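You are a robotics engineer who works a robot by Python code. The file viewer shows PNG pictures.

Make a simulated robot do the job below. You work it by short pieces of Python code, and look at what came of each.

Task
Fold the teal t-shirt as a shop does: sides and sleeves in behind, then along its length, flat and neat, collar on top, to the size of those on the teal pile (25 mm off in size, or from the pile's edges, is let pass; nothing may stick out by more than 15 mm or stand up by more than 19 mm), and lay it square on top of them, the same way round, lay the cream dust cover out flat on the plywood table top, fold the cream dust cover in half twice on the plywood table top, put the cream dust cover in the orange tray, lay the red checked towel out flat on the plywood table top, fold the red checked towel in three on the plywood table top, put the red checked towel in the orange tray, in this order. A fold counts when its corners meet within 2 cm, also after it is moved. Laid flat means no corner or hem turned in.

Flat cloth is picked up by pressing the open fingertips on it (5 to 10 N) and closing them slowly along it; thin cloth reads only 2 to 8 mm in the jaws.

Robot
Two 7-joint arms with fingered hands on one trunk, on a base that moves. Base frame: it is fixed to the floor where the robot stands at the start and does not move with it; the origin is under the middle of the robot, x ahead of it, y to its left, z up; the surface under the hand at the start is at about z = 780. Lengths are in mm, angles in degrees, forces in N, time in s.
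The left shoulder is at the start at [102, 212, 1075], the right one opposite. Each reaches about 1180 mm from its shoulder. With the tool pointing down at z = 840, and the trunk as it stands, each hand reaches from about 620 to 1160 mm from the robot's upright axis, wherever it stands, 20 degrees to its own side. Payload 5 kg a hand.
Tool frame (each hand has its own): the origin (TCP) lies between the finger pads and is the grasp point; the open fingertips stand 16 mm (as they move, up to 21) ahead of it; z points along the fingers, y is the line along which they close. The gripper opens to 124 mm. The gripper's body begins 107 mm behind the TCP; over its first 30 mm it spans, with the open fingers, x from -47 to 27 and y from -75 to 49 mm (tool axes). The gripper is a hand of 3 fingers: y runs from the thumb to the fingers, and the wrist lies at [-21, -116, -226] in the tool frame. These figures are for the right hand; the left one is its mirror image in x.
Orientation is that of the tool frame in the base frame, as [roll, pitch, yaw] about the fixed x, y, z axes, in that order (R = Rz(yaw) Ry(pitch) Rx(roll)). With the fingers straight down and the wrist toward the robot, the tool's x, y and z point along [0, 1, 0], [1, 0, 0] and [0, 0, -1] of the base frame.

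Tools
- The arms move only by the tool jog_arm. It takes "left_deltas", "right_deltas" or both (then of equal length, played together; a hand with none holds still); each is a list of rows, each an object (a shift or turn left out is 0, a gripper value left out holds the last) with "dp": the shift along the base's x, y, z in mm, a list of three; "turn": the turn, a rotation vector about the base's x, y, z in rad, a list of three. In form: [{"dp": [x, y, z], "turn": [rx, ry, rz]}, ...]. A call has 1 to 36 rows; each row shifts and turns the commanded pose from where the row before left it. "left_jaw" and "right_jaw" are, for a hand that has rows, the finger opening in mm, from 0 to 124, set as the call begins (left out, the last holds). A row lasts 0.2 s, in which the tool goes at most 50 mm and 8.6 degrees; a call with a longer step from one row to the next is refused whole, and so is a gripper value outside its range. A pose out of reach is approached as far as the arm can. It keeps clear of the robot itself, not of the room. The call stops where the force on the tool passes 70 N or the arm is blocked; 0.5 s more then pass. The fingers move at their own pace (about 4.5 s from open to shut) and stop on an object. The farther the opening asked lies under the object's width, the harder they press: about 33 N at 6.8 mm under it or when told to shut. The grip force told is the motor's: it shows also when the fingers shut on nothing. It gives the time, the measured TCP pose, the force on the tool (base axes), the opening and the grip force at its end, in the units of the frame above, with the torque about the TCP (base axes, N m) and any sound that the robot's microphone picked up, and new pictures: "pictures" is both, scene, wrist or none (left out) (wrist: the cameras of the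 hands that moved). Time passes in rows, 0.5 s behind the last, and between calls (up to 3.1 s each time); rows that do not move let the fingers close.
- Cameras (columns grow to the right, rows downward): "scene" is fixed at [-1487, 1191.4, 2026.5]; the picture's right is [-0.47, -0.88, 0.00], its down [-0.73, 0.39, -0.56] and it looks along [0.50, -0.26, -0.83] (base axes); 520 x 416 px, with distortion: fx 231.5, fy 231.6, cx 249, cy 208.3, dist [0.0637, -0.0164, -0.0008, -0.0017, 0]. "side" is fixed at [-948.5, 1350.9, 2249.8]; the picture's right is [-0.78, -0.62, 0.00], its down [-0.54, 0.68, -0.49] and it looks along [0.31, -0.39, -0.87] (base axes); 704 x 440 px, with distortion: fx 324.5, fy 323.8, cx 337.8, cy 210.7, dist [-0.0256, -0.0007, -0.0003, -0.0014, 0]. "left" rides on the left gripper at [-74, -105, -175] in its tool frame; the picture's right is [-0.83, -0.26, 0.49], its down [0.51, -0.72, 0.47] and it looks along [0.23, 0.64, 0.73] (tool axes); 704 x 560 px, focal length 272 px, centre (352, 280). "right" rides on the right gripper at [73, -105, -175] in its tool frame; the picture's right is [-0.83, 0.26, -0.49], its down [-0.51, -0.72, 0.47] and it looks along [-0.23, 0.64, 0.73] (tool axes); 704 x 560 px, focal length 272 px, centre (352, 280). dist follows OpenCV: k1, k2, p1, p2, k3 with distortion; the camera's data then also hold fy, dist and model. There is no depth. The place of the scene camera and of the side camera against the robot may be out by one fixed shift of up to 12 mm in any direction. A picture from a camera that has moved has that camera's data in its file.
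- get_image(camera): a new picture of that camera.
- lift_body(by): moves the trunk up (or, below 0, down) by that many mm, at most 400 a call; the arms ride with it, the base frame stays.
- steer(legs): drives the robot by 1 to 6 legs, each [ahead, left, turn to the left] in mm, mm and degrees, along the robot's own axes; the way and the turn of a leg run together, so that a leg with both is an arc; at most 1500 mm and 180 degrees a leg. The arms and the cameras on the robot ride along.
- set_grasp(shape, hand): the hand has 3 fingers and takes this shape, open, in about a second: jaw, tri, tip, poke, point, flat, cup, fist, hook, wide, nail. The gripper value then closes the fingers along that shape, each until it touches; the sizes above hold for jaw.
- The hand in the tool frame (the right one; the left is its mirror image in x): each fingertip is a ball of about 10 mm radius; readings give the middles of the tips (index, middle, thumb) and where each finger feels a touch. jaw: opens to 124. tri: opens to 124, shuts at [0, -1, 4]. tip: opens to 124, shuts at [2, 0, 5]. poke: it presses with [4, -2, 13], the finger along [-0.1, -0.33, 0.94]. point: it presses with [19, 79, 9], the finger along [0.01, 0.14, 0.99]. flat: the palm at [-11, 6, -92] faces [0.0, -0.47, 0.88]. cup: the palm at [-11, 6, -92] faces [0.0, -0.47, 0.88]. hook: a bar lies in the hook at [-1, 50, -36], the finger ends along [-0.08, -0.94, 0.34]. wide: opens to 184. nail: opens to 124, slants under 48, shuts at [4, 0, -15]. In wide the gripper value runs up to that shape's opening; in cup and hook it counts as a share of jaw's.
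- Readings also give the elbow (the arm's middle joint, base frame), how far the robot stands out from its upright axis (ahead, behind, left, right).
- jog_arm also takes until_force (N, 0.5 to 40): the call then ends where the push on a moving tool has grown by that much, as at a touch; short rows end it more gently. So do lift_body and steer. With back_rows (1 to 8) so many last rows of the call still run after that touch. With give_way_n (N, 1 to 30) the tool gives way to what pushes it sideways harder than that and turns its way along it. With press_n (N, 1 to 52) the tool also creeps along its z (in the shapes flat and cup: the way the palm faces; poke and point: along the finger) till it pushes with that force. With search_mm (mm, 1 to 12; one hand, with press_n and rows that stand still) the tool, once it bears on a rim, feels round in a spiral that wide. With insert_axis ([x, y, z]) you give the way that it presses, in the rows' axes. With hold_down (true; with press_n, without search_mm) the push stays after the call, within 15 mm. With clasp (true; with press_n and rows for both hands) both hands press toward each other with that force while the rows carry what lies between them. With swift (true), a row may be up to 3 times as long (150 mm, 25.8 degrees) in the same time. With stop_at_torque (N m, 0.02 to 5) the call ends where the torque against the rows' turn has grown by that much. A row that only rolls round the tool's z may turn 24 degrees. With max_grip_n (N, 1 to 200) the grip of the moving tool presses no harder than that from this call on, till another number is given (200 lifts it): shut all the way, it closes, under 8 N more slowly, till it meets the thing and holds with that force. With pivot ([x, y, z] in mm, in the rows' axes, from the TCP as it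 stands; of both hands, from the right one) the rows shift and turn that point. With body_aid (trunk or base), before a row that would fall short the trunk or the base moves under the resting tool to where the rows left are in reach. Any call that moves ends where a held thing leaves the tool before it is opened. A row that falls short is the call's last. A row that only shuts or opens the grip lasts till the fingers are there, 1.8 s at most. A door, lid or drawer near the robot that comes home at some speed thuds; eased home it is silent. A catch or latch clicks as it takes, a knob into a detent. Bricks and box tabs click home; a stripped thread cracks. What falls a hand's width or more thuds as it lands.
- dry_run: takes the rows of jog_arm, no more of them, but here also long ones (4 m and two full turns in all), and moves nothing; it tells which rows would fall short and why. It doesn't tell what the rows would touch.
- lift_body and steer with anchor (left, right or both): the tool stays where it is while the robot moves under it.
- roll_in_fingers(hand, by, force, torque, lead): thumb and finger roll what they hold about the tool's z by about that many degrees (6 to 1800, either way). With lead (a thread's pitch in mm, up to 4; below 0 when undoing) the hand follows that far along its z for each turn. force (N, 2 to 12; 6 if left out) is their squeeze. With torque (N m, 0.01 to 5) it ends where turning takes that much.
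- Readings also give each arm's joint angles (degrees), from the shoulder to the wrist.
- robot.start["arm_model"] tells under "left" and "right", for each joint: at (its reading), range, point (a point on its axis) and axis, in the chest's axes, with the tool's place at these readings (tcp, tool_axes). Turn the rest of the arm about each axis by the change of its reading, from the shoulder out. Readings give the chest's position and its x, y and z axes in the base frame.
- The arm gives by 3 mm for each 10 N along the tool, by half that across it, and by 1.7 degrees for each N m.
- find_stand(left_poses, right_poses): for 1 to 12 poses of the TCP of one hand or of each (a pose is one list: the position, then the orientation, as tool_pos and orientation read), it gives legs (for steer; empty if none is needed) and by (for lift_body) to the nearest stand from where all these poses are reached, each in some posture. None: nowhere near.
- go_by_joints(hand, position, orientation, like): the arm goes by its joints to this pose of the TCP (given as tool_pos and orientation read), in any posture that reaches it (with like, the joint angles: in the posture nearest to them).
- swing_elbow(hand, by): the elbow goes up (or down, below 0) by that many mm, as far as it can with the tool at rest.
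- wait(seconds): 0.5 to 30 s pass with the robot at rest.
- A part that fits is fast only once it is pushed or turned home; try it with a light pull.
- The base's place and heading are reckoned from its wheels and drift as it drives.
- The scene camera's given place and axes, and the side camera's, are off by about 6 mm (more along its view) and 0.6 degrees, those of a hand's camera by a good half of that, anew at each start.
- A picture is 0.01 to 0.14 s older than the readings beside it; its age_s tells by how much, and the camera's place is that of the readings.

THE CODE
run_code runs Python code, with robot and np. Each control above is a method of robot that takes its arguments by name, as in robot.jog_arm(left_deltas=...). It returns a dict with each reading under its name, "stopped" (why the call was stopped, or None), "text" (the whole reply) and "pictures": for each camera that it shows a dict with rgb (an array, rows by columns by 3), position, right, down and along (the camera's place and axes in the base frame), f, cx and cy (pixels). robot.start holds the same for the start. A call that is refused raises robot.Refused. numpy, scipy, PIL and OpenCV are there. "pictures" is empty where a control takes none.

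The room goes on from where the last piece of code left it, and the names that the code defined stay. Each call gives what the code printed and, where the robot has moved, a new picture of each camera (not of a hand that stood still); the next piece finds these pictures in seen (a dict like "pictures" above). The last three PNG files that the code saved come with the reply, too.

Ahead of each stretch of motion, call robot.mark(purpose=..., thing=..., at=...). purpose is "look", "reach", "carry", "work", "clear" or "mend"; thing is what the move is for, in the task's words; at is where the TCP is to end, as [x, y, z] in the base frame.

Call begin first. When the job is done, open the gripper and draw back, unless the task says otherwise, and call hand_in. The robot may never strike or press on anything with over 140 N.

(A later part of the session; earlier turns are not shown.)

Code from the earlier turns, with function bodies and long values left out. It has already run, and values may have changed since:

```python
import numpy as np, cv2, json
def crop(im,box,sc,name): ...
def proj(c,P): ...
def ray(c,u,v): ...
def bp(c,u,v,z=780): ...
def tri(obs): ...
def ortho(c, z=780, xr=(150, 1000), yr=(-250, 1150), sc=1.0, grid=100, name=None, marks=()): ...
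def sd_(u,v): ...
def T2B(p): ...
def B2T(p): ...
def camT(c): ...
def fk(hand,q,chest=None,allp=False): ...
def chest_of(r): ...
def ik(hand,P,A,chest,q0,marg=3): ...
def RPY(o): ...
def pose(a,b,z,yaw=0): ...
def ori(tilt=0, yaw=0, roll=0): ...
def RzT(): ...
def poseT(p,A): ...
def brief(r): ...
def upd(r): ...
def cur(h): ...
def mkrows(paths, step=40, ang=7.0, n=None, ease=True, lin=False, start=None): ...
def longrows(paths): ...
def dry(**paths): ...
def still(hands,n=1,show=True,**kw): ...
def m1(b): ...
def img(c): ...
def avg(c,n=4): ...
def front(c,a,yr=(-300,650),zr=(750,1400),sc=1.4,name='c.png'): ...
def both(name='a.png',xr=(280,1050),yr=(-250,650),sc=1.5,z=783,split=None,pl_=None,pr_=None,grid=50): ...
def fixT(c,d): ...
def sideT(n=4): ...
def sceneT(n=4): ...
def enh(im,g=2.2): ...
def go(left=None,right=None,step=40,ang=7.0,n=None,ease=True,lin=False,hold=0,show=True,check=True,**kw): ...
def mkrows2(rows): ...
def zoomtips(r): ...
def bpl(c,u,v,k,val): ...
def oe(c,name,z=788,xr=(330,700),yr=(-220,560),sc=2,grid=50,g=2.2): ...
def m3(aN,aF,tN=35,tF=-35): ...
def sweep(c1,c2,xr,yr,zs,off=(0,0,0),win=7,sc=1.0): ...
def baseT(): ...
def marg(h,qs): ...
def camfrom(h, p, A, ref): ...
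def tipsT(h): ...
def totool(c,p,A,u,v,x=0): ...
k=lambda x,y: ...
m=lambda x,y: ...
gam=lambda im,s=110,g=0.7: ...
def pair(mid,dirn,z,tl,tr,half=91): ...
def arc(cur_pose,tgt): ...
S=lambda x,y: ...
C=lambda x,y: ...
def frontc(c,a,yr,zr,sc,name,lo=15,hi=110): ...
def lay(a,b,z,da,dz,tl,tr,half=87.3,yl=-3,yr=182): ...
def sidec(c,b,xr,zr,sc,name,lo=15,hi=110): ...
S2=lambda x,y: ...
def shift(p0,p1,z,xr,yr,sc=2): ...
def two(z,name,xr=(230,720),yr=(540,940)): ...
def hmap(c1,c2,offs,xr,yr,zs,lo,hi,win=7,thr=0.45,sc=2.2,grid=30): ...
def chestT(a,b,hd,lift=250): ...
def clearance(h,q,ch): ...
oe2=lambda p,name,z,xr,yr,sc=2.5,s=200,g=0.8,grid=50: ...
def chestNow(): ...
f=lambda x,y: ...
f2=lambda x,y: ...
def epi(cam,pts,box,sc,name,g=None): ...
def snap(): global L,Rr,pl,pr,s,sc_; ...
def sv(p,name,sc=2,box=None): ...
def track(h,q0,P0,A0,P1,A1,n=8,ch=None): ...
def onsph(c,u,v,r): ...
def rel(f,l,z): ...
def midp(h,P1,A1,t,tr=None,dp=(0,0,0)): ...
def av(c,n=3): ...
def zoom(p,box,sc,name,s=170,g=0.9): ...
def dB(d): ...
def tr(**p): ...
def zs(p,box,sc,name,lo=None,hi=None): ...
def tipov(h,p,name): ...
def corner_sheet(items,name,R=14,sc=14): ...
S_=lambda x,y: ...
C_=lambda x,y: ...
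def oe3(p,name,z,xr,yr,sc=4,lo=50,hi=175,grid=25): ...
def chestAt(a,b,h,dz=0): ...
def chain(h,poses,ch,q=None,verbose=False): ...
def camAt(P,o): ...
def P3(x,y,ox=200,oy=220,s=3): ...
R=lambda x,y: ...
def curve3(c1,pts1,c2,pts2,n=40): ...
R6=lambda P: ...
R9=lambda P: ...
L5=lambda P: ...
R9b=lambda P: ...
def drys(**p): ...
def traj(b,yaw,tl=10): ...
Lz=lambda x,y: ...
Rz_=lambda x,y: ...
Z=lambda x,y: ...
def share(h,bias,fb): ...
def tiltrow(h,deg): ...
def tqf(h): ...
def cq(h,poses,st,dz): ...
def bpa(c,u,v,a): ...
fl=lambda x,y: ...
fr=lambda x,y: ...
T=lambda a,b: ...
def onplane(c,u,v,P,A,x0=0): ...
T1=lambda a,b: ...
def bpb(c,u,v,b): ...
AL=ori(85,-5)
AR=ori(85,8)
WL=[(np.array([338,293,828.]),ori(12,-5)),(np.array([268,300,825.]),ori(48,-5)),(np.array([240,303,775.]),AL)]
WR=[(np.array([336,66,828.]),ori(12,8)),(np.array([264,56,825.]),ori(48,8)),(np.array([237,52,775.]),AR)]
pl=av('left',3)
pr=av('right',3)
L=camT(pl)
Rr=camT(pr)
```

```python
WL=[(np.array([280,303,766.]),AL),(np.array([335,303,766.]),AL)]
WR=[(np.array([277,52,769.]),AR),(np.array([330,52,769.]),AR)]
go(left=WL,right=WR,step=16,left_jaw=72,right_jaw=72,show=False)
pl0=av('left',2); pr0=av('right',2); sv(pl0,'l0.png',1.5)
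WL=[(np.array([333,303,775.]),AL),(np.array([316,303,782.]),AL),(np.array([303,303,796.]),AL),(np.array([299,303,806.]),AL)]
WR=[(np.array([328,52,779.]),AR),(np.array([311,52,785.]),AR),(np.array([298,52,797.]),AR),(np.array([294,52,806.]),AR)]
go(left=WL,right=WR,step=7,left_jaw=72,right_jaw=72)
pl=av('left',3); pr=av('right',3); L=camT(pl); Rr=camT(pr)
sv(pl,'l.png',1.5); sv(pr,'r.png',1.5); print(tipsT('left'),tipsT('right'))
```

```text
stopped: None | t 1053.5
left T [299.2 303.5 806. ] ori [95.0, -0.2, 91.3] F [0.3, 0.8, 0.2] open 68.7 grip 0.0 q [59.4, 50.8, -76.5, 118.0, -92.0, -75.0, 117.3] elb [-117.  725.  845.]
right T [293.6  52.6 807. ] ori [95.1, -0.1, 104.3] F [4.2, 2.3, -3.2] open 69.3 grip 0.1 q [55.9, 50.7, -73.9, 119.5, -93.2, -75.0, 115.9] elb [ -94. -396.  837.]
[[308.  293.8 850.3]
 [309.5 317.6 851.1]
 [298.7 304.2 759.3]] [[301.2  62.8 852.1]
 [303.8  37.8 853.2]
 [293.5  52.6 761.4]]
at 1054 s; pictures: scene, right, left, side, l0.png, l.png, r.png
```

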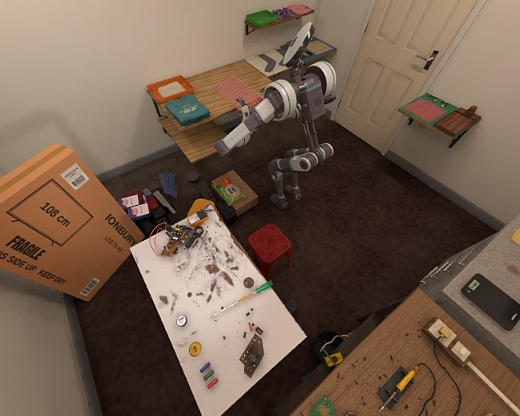

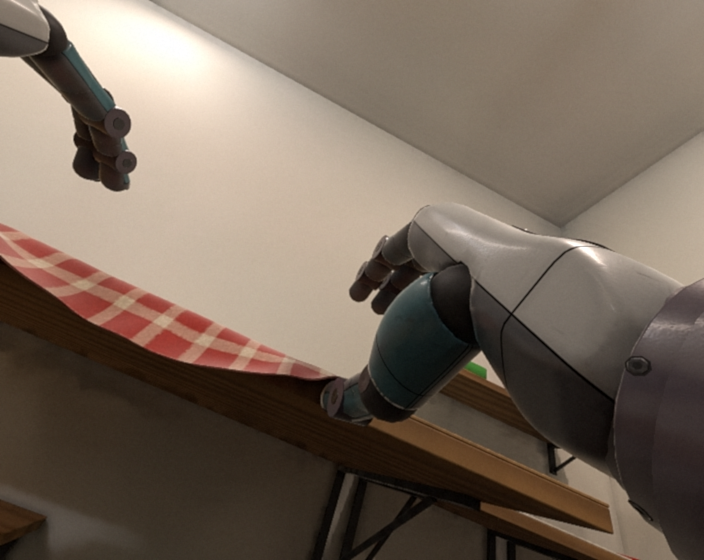

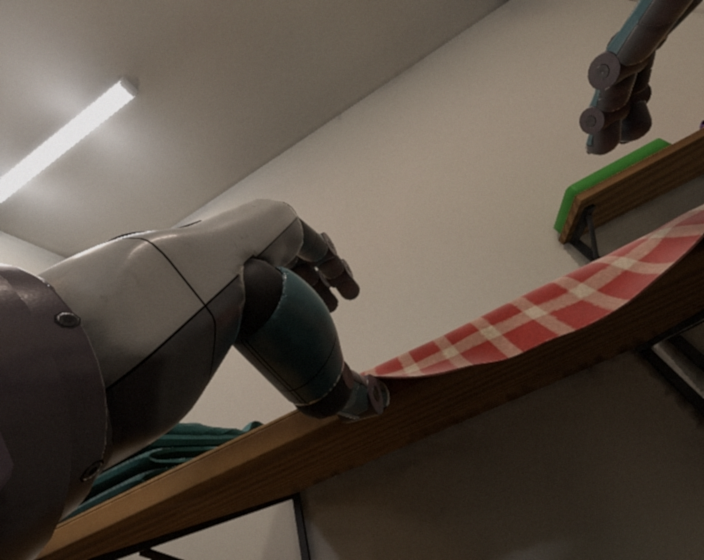

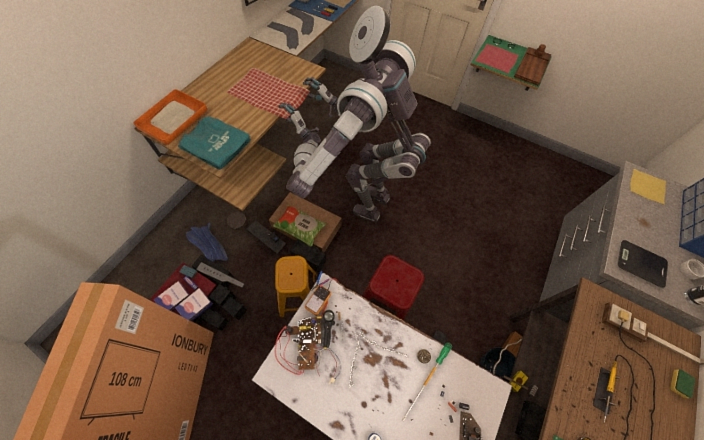

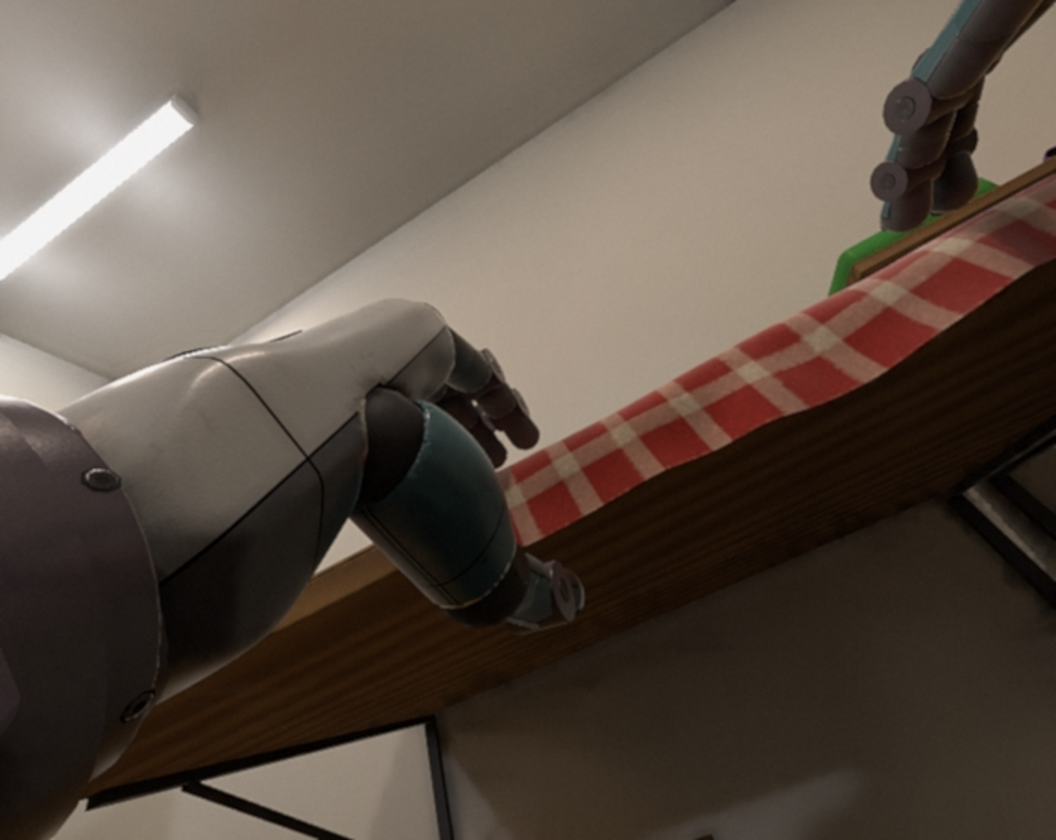

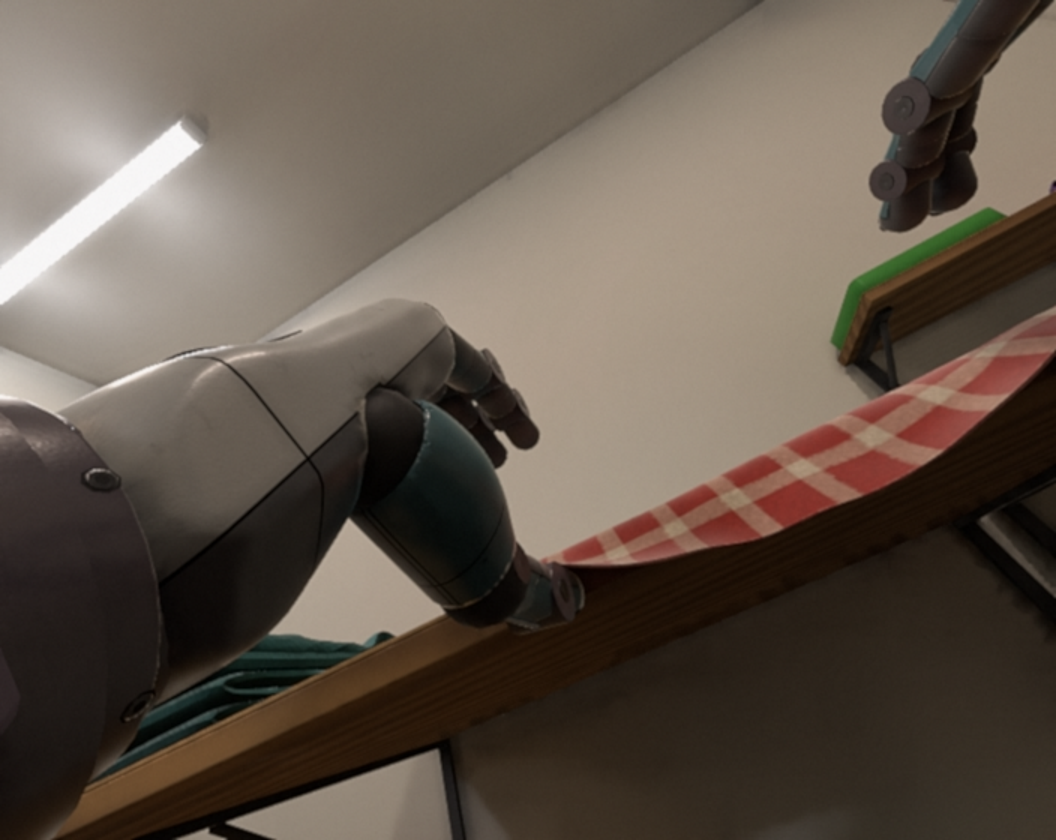

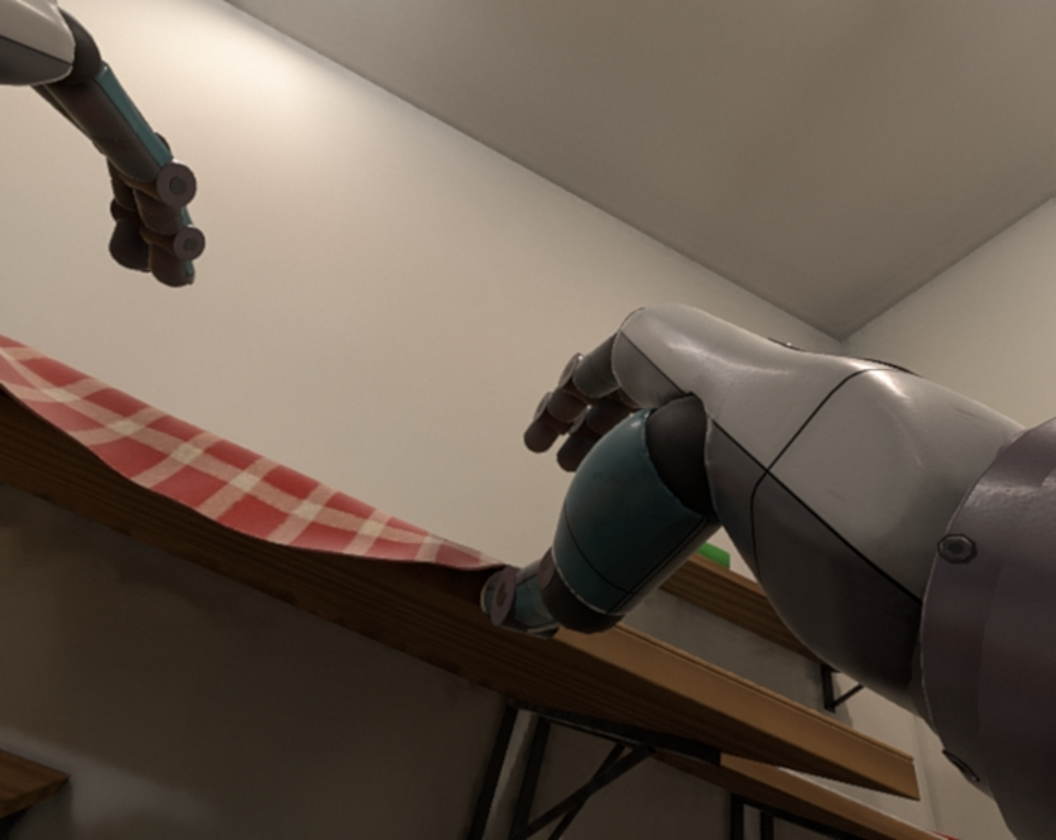

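```python
rl=[{'dp':dB([-0.1,0,-17/11])}]*11+[{'dp':[0,0,0]}]*5; rr=[{'dp':dB([-0.1,0,-17/11])}]*11+[{'dp':[0,0,0]}]*5
r=upd(robot.jog_arm(left_deltas=rl,right_deltas=rr,left_jaw=0,right_jaw=0)); brief(r)
pl=av('left',3); pr=av('right',3); L=camT(pl); Rr=camT(pr)
zs(pl,(280,240,480,420),5,'l.png',0,170); zs(pr,(230,240,430,420),5,'r.png',0,170)
def foldpath(h,b0,b1,aend,yaw):
    P0=cur(h)[0]
    return [(np.array([P0[0]+4,b0,815.]),ori(72,yaw)),(np.array([P0[0]+50,b0+(b1-b0)*.2,862.]),ori(38,yaw)),(np.array([P0[0]+135,b0+(b1-b0)*.6,875.]),ori(5,yaw)),(np.array([aend-45,b1,850.]),ori(-18,yaw))]
WL=foldpath('left',303,303,555,-5); WR=foldpath('right',53,60,553,8)
print(drys(left=WL+[(np.array([556,303,808.]),ori(-25,-5))],right=WR+[(np.array([554,60,808.]),ori(-25,8))]))
print(cq('left',WL+[(np.array([556,303,808.]),ori(-25,-5))],baseT(),0)); print(cq('right',WR+[(np.array([554,60,808.]),ori(-25,8))],baseT(),0))
```

```text
stopped: None | t 1057.2
left T [297.8 303.4 789.8] ori [95.0, -0.2, 91.4] F [0.7, 0.6, 0.5] open 0.0 grip 33.0 q [58.6, 50.1, -76.8, 116.1, -93.4, -75.6, 118.6] elb [-119.  720.  839.]
right T [292.8  52.6 790.1] ori [95.0, -0.1, 104.3] F [4.3, 2.1, -3.2] open 0.0 grip 33.3 q [56.1, 50.1, -75.3, 117.5, -94.2, -76.2, 117.3] elb [ -92. -392.  833.]
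every row is in reach
[([61, 54, -75, 127, -75, -69, 107], 0.0), ([81, 56, -70, 136, -9, -70, 79], 0.0), ([100, 46, -66, 114, 42, -78, 57], 0.0), ([106, 32, -67, 85, 61, -87, 40], 0.0), ([107, 25, -68, 67, 64, -87, 31], 0.0)]
[([58, 54, -73, 128, -76, -70, 106], 0.0), ([78, 56, -67, 138, -10, -72, 78], 0.0), ([96, 46, -63, 117, 41, -81, 57], 0.0), ([103, 33, -64, 87, 59, -89, 40], 0.0), ([105, 26, -65, 70, 62, -88, 32], 0.0)]
at 1058 s; pictures: scene, right, left, side, l.png, r.png
```

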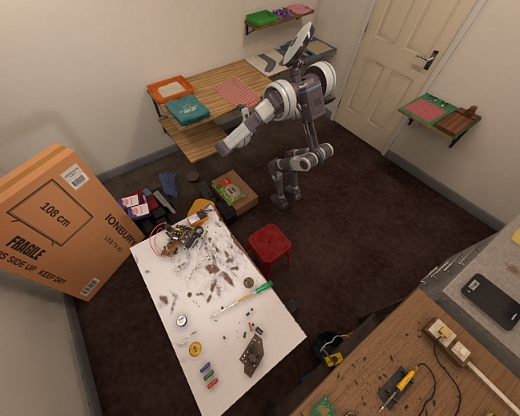

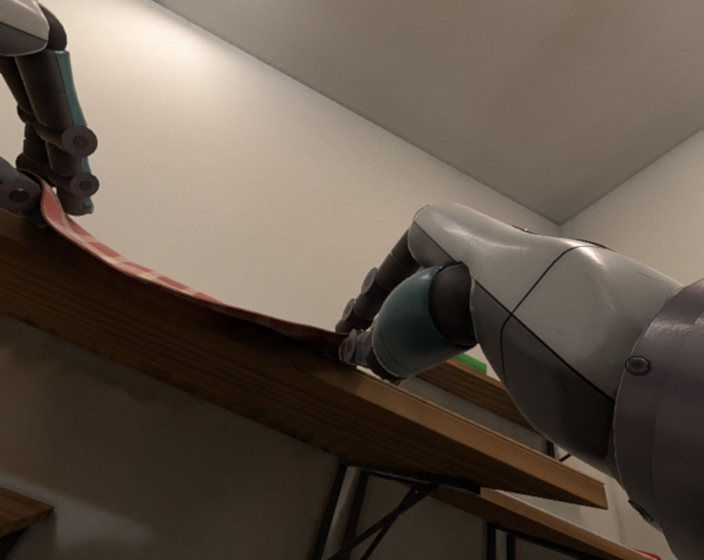

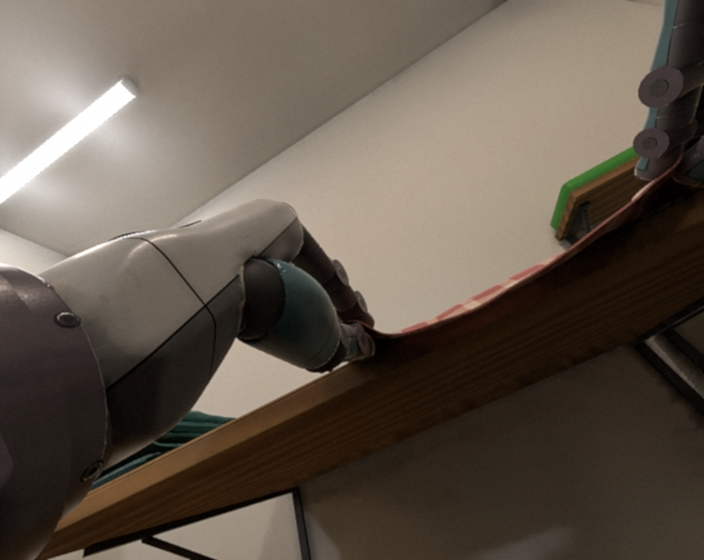

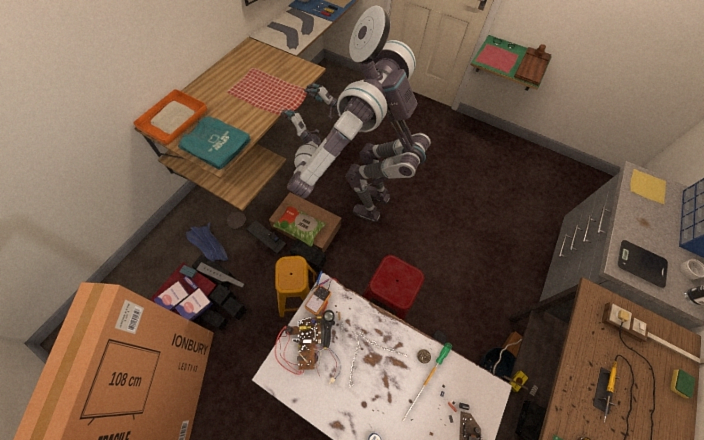

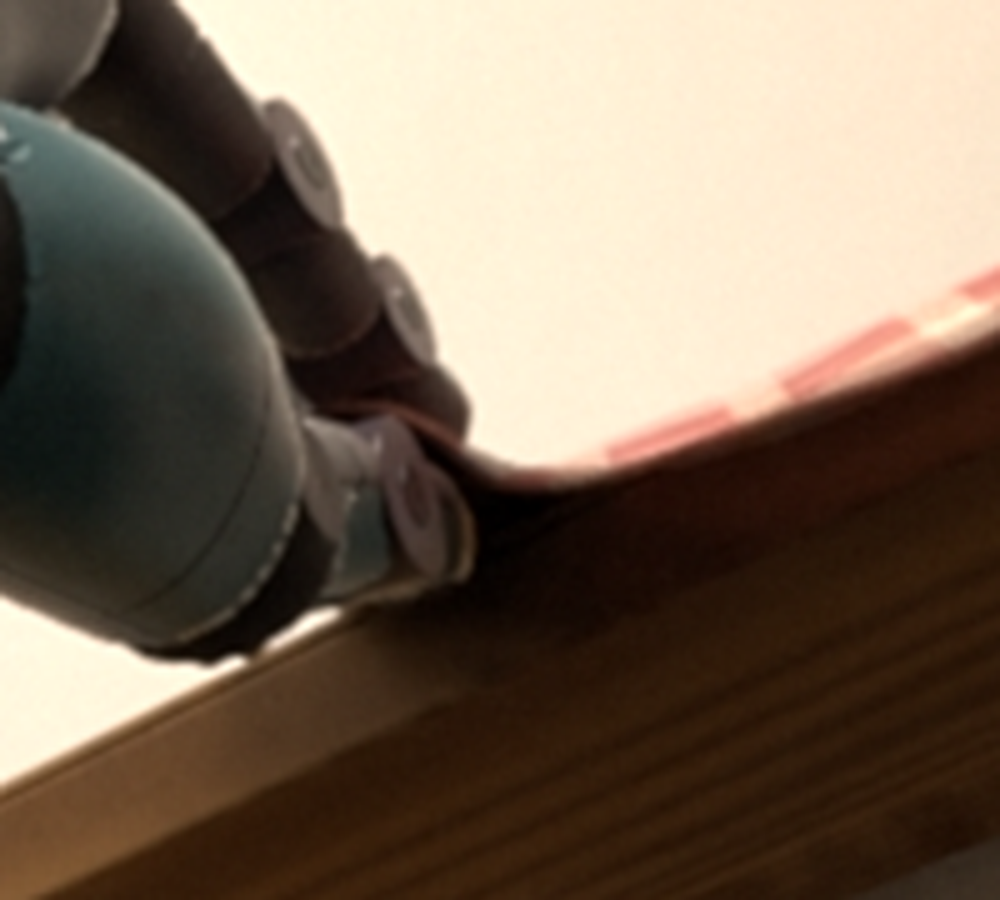

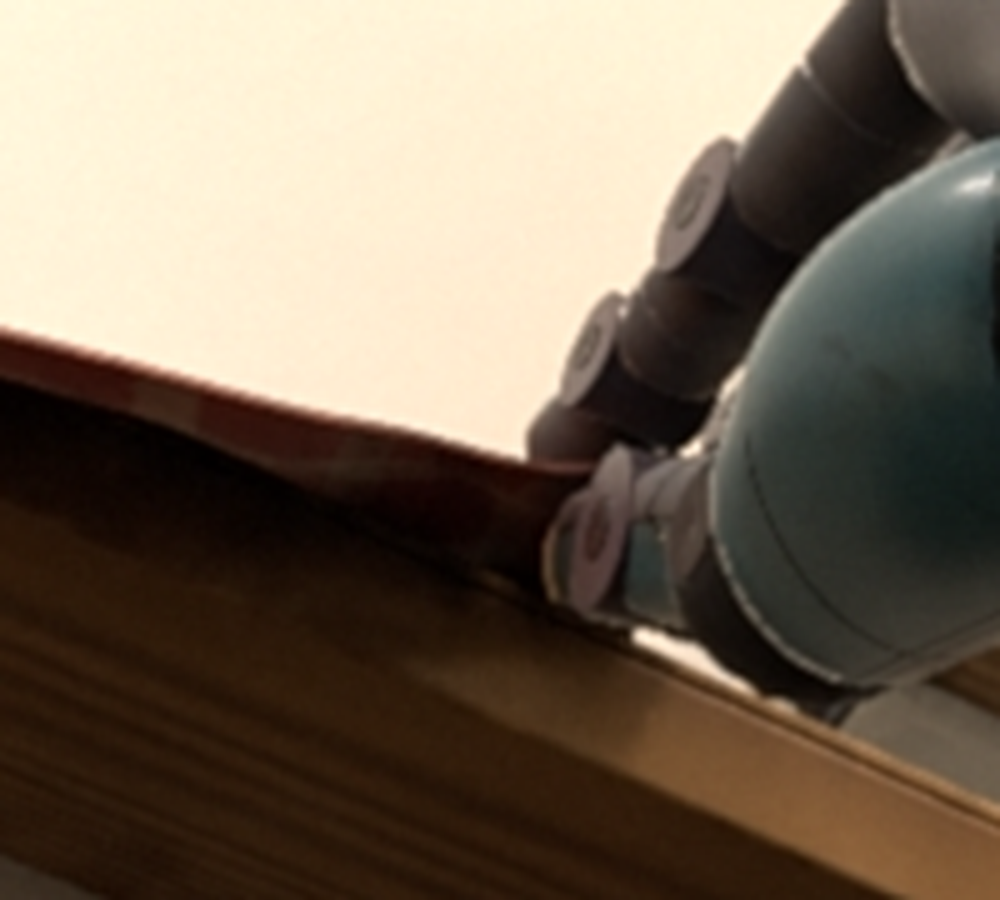

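```python
robot.mark(purpose='work',thing='red checked towel',at=list(map(float,T2B(np.array([555,60,815.])))))
WL=foldpath('left',303,304,555,-5); WR=foldpath('right',53,57,553,8)
go(left=WL,right=WR,step=16,ang=5)
pl=av('left',3); pr=av('right',3); L=camT(pl); Rr=camT(pr)
sv(pl,'l.png',1.5)
oe3(pl,'ol.png',784,(300,780),(-10,410),sc=2.1,lo=0,hi=200,grid=50)
oe3(pr,'or.png',784,(300,780),(-10,410),sc=2.1,lo=0,hi=200,grid=50)
```

```text
stopped: None | t 1063.0
left T [510.2 304.3 850.6] ori [-162.5, 0.0, 91.4] F [0.1, 0.7, 0.4] open 0.0 grip 33.4 q [105.1, 32.4, -65.7, 84.9, 60.4, -87.2, 39.4] elb [ 140.  614. 1018.]
right T [507.3  57.6 850.2] ori [-162.0, -0.3, 104.4] F [0.7, -0.6, 1.0] open 0.0 grip 33.3 q [102.6, 33.3, -62.3, 87.1, 59.0, -89.4, 39.7] elb [ 163. -275. 1004.]
at 1063 s; pictures: scene, right, left, side, l.png, ol.png, or.png
```

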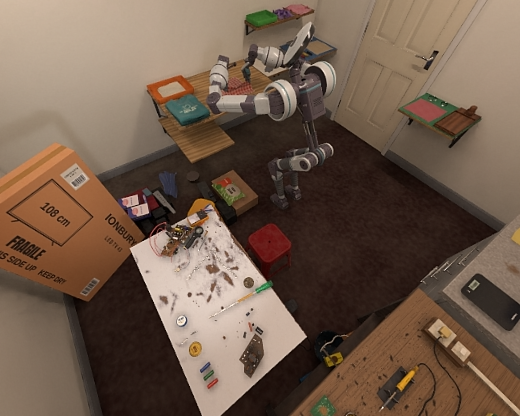

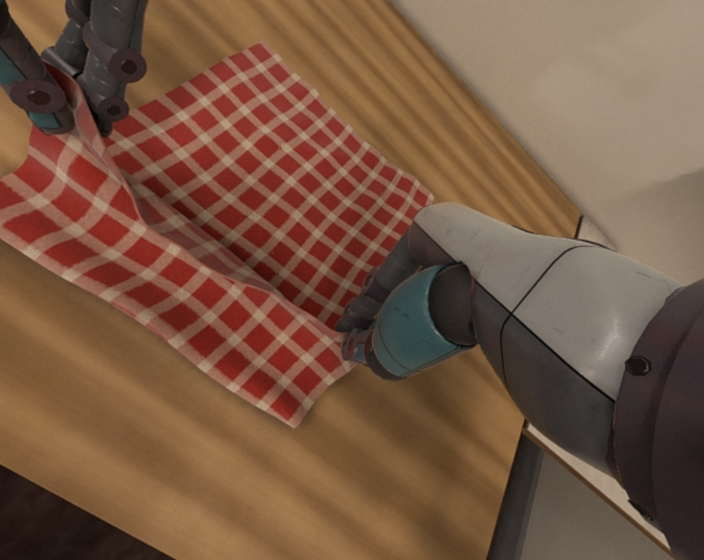

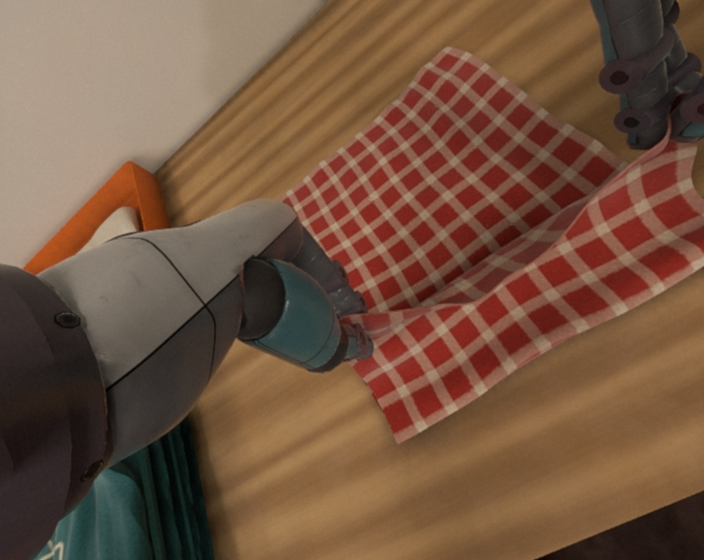

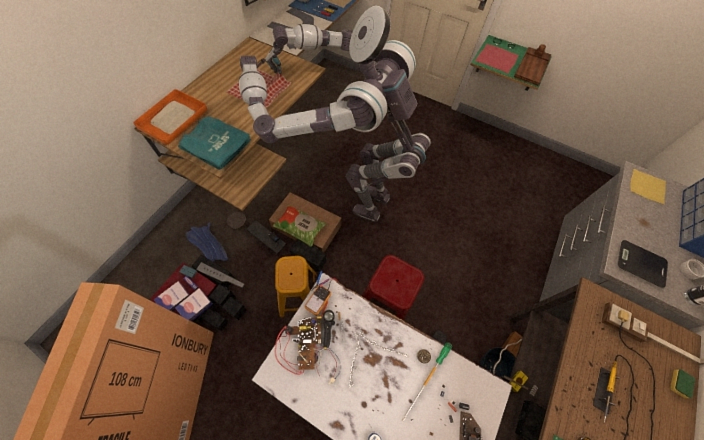

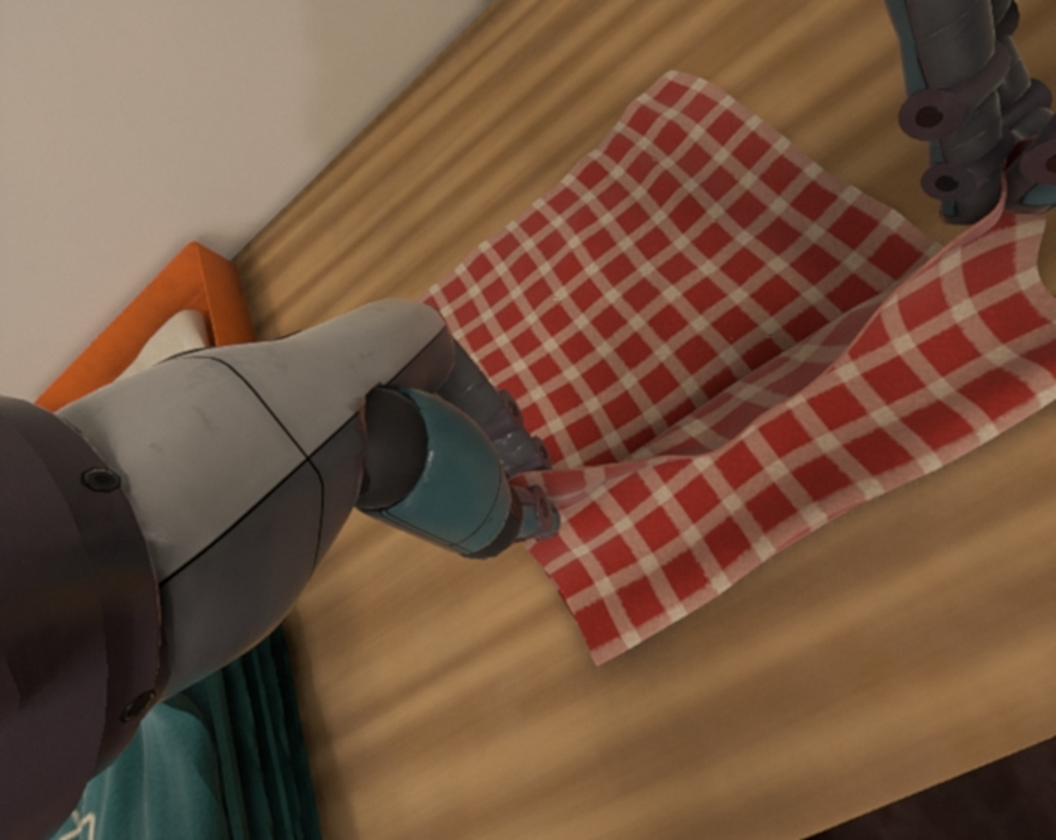

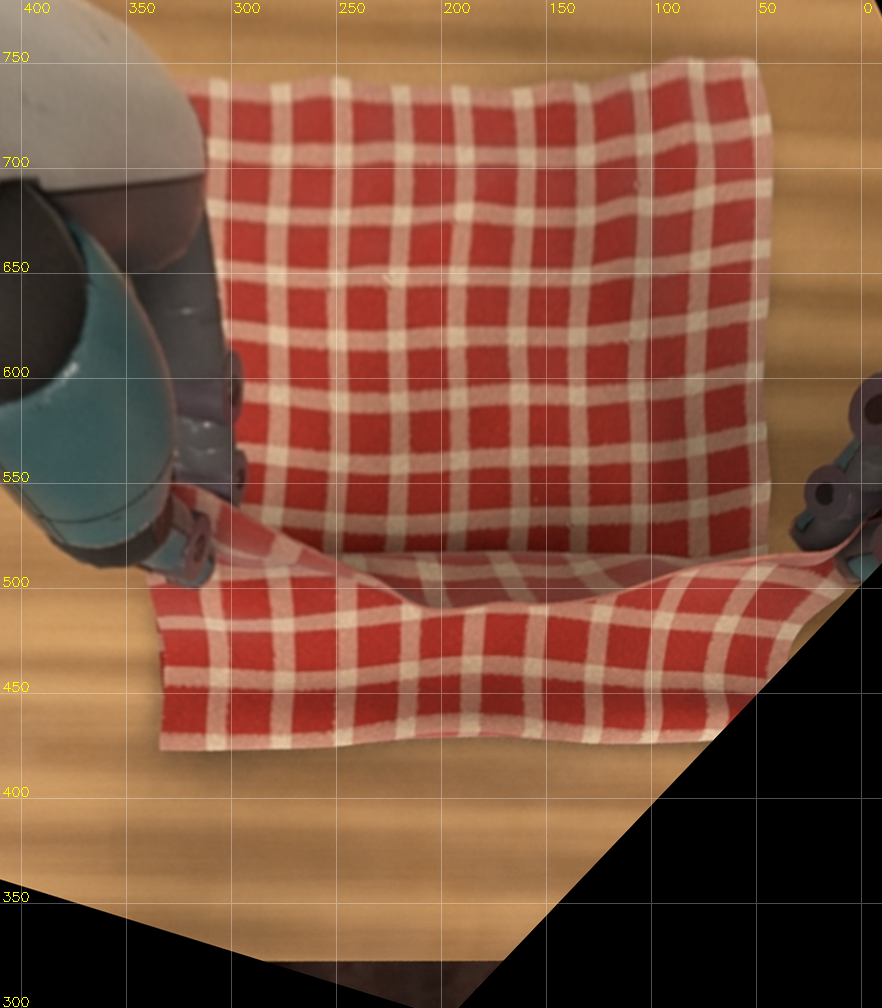

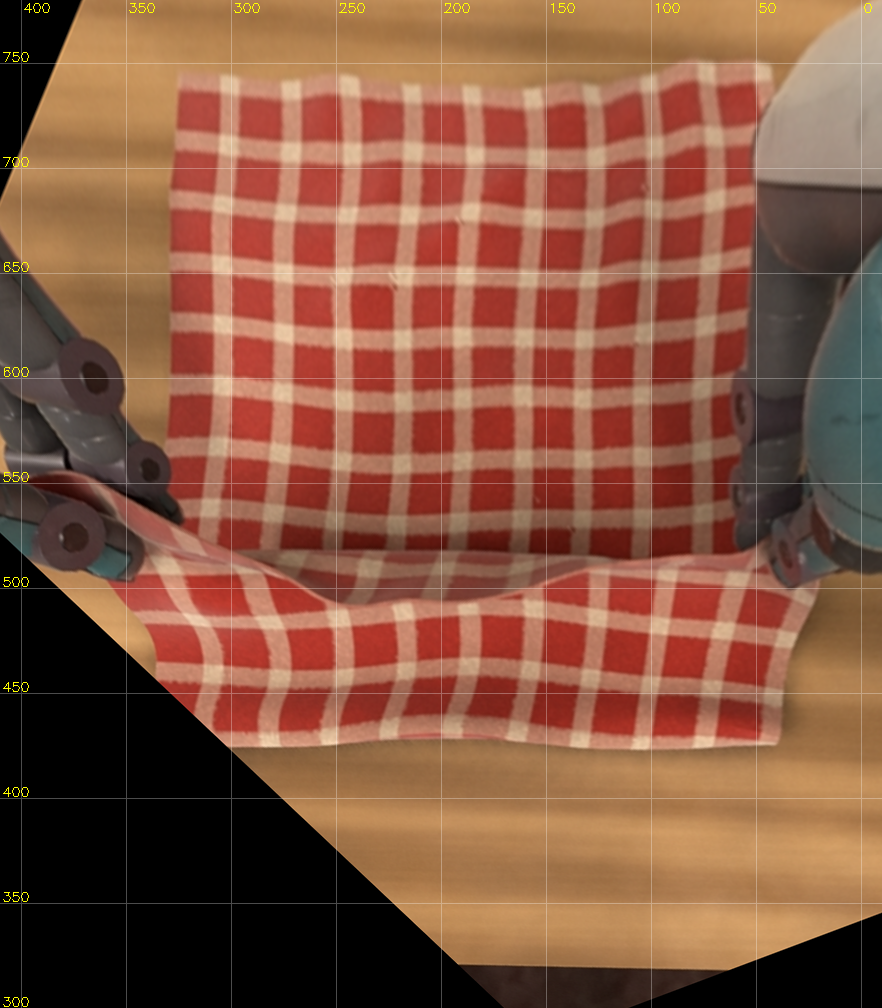

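```python
go(left=[(np.array([528,313,840.]),ori(-35,-3))],right=[(np.array([528,59,840.]),ori(-35,5))],step=8,ang=4)
pl=av('left',3); pr=av('right',3); L=camT(pl); Rr=camT(pr)
sv(pl,'l.png',1.5); sv(pr,'r.png',1.5)
```

```text
stopped: None | t 1064.9
left T [527.7 312.5 839.5] ori [-144.9, -0.3, 93.5] F [0.0, -0.5, 0.6] open 0.0 grip 32.7 q [108.6, 23.2, -66.5, 63.1, 68.4, -97.3, 30.5] elb [ 180.  544. 1036.]
right T [528.5  59.2 839.1] ori [-145.1, 0.2, 101.1] F [1.3, 0.2, 1.3] open 0.0 grip 33.5 q [106.9, 24.1, -64.2, 65.8, 66.8, -98.5, 33.2] elb [ 200. -203. 1025.]
at 1065 s; pictures: scene, right, left, side, l.png, r.png
```

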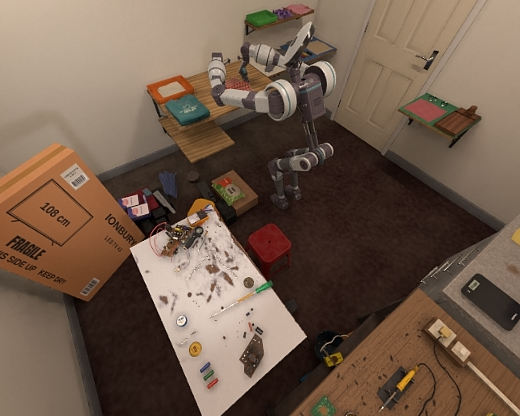

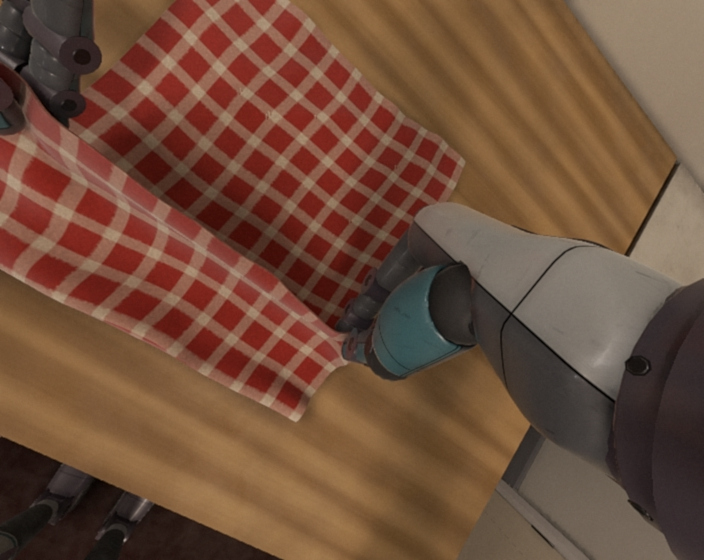

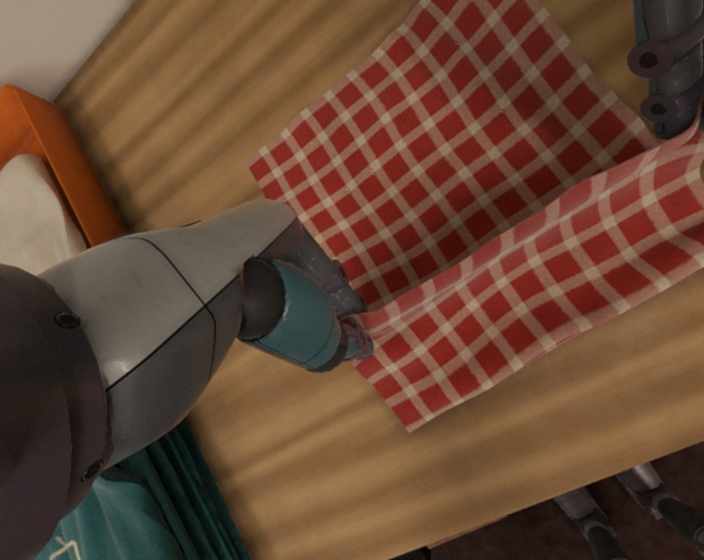

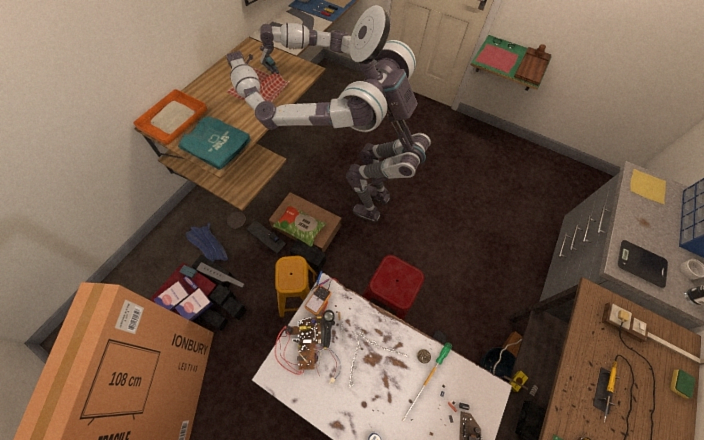

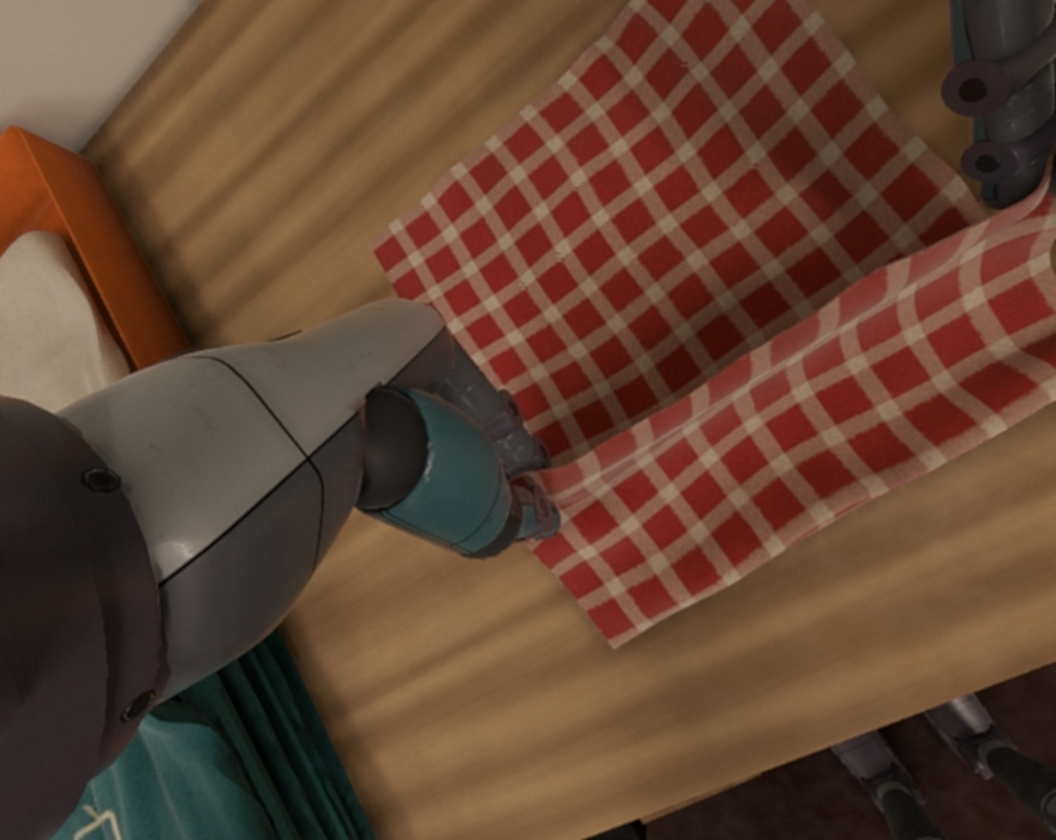

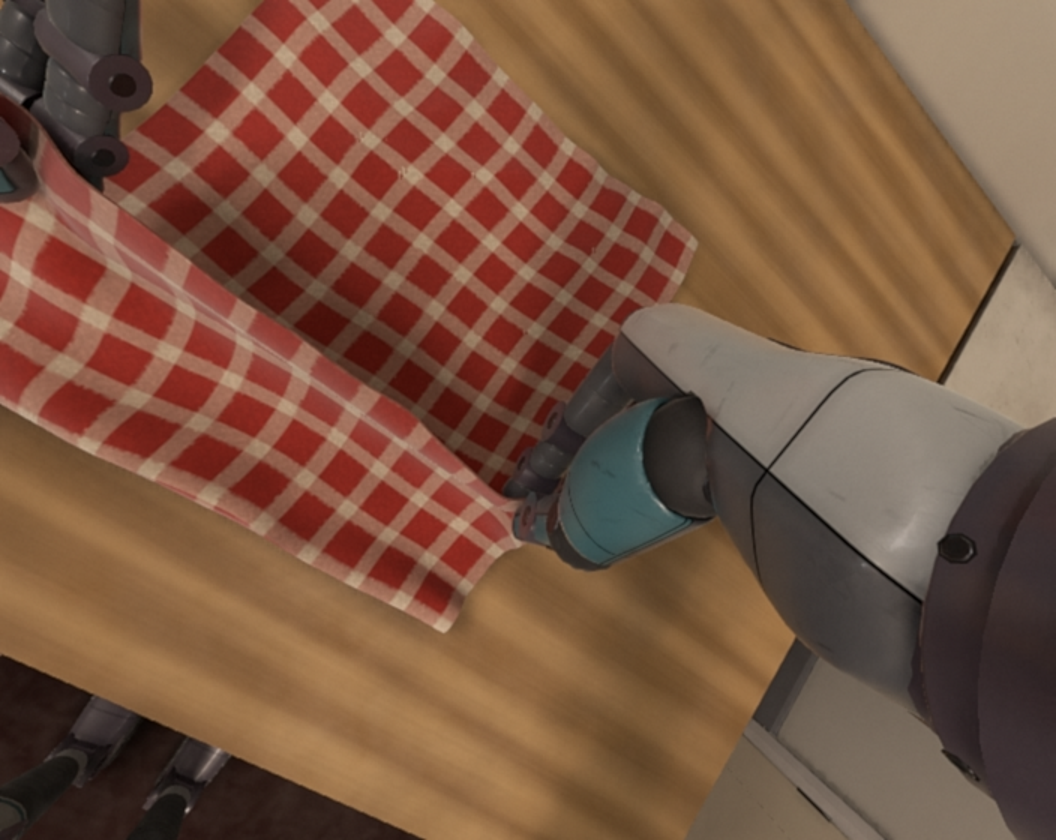

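```python
go(left=[(np.array([552,313,818.]),ori(-32,-3))],right=[(np.array([556,60,818.]),ori(-32,5))],step=7,ang=4)
pl=av('left',3); pr=av('right',3); L=camT(pl); Rr=camT(pr)
oe3(pl,'ol.png',787,(380,780),(-10,410),sc=2.4,lo=0,hi=200,grid=25)
oe3(pr,'or.png',787,(380,780),(-10,410),sc=2.4,lo=0,hi=200,grid=25)
```

```text
stopped: None | t 1067.0
left T [552.3 313.  817.9] ori [-147.8, 0.2, 93.0] F [0.3, -0.1, 0.6] open 0.0 grip 32.9 q [107.9, 21.7, -66.5, 59.3, 66.3, -92.8, 27.7] elb [ 183.  533. 1029.]
right T [556.1  59.6 818. ] ori [-147.9, 0.2, 101.5] F [1.0, 0.3, 1.6] open 0.0 grip 33.3 q [106.6, 22.3, -64.5, 61.2, 64.4, -94.2, 30.2] elb [ 204. -188. 1021.]
at 1067 s; pictures: scene, right, left, side, ol.png, or.png
```

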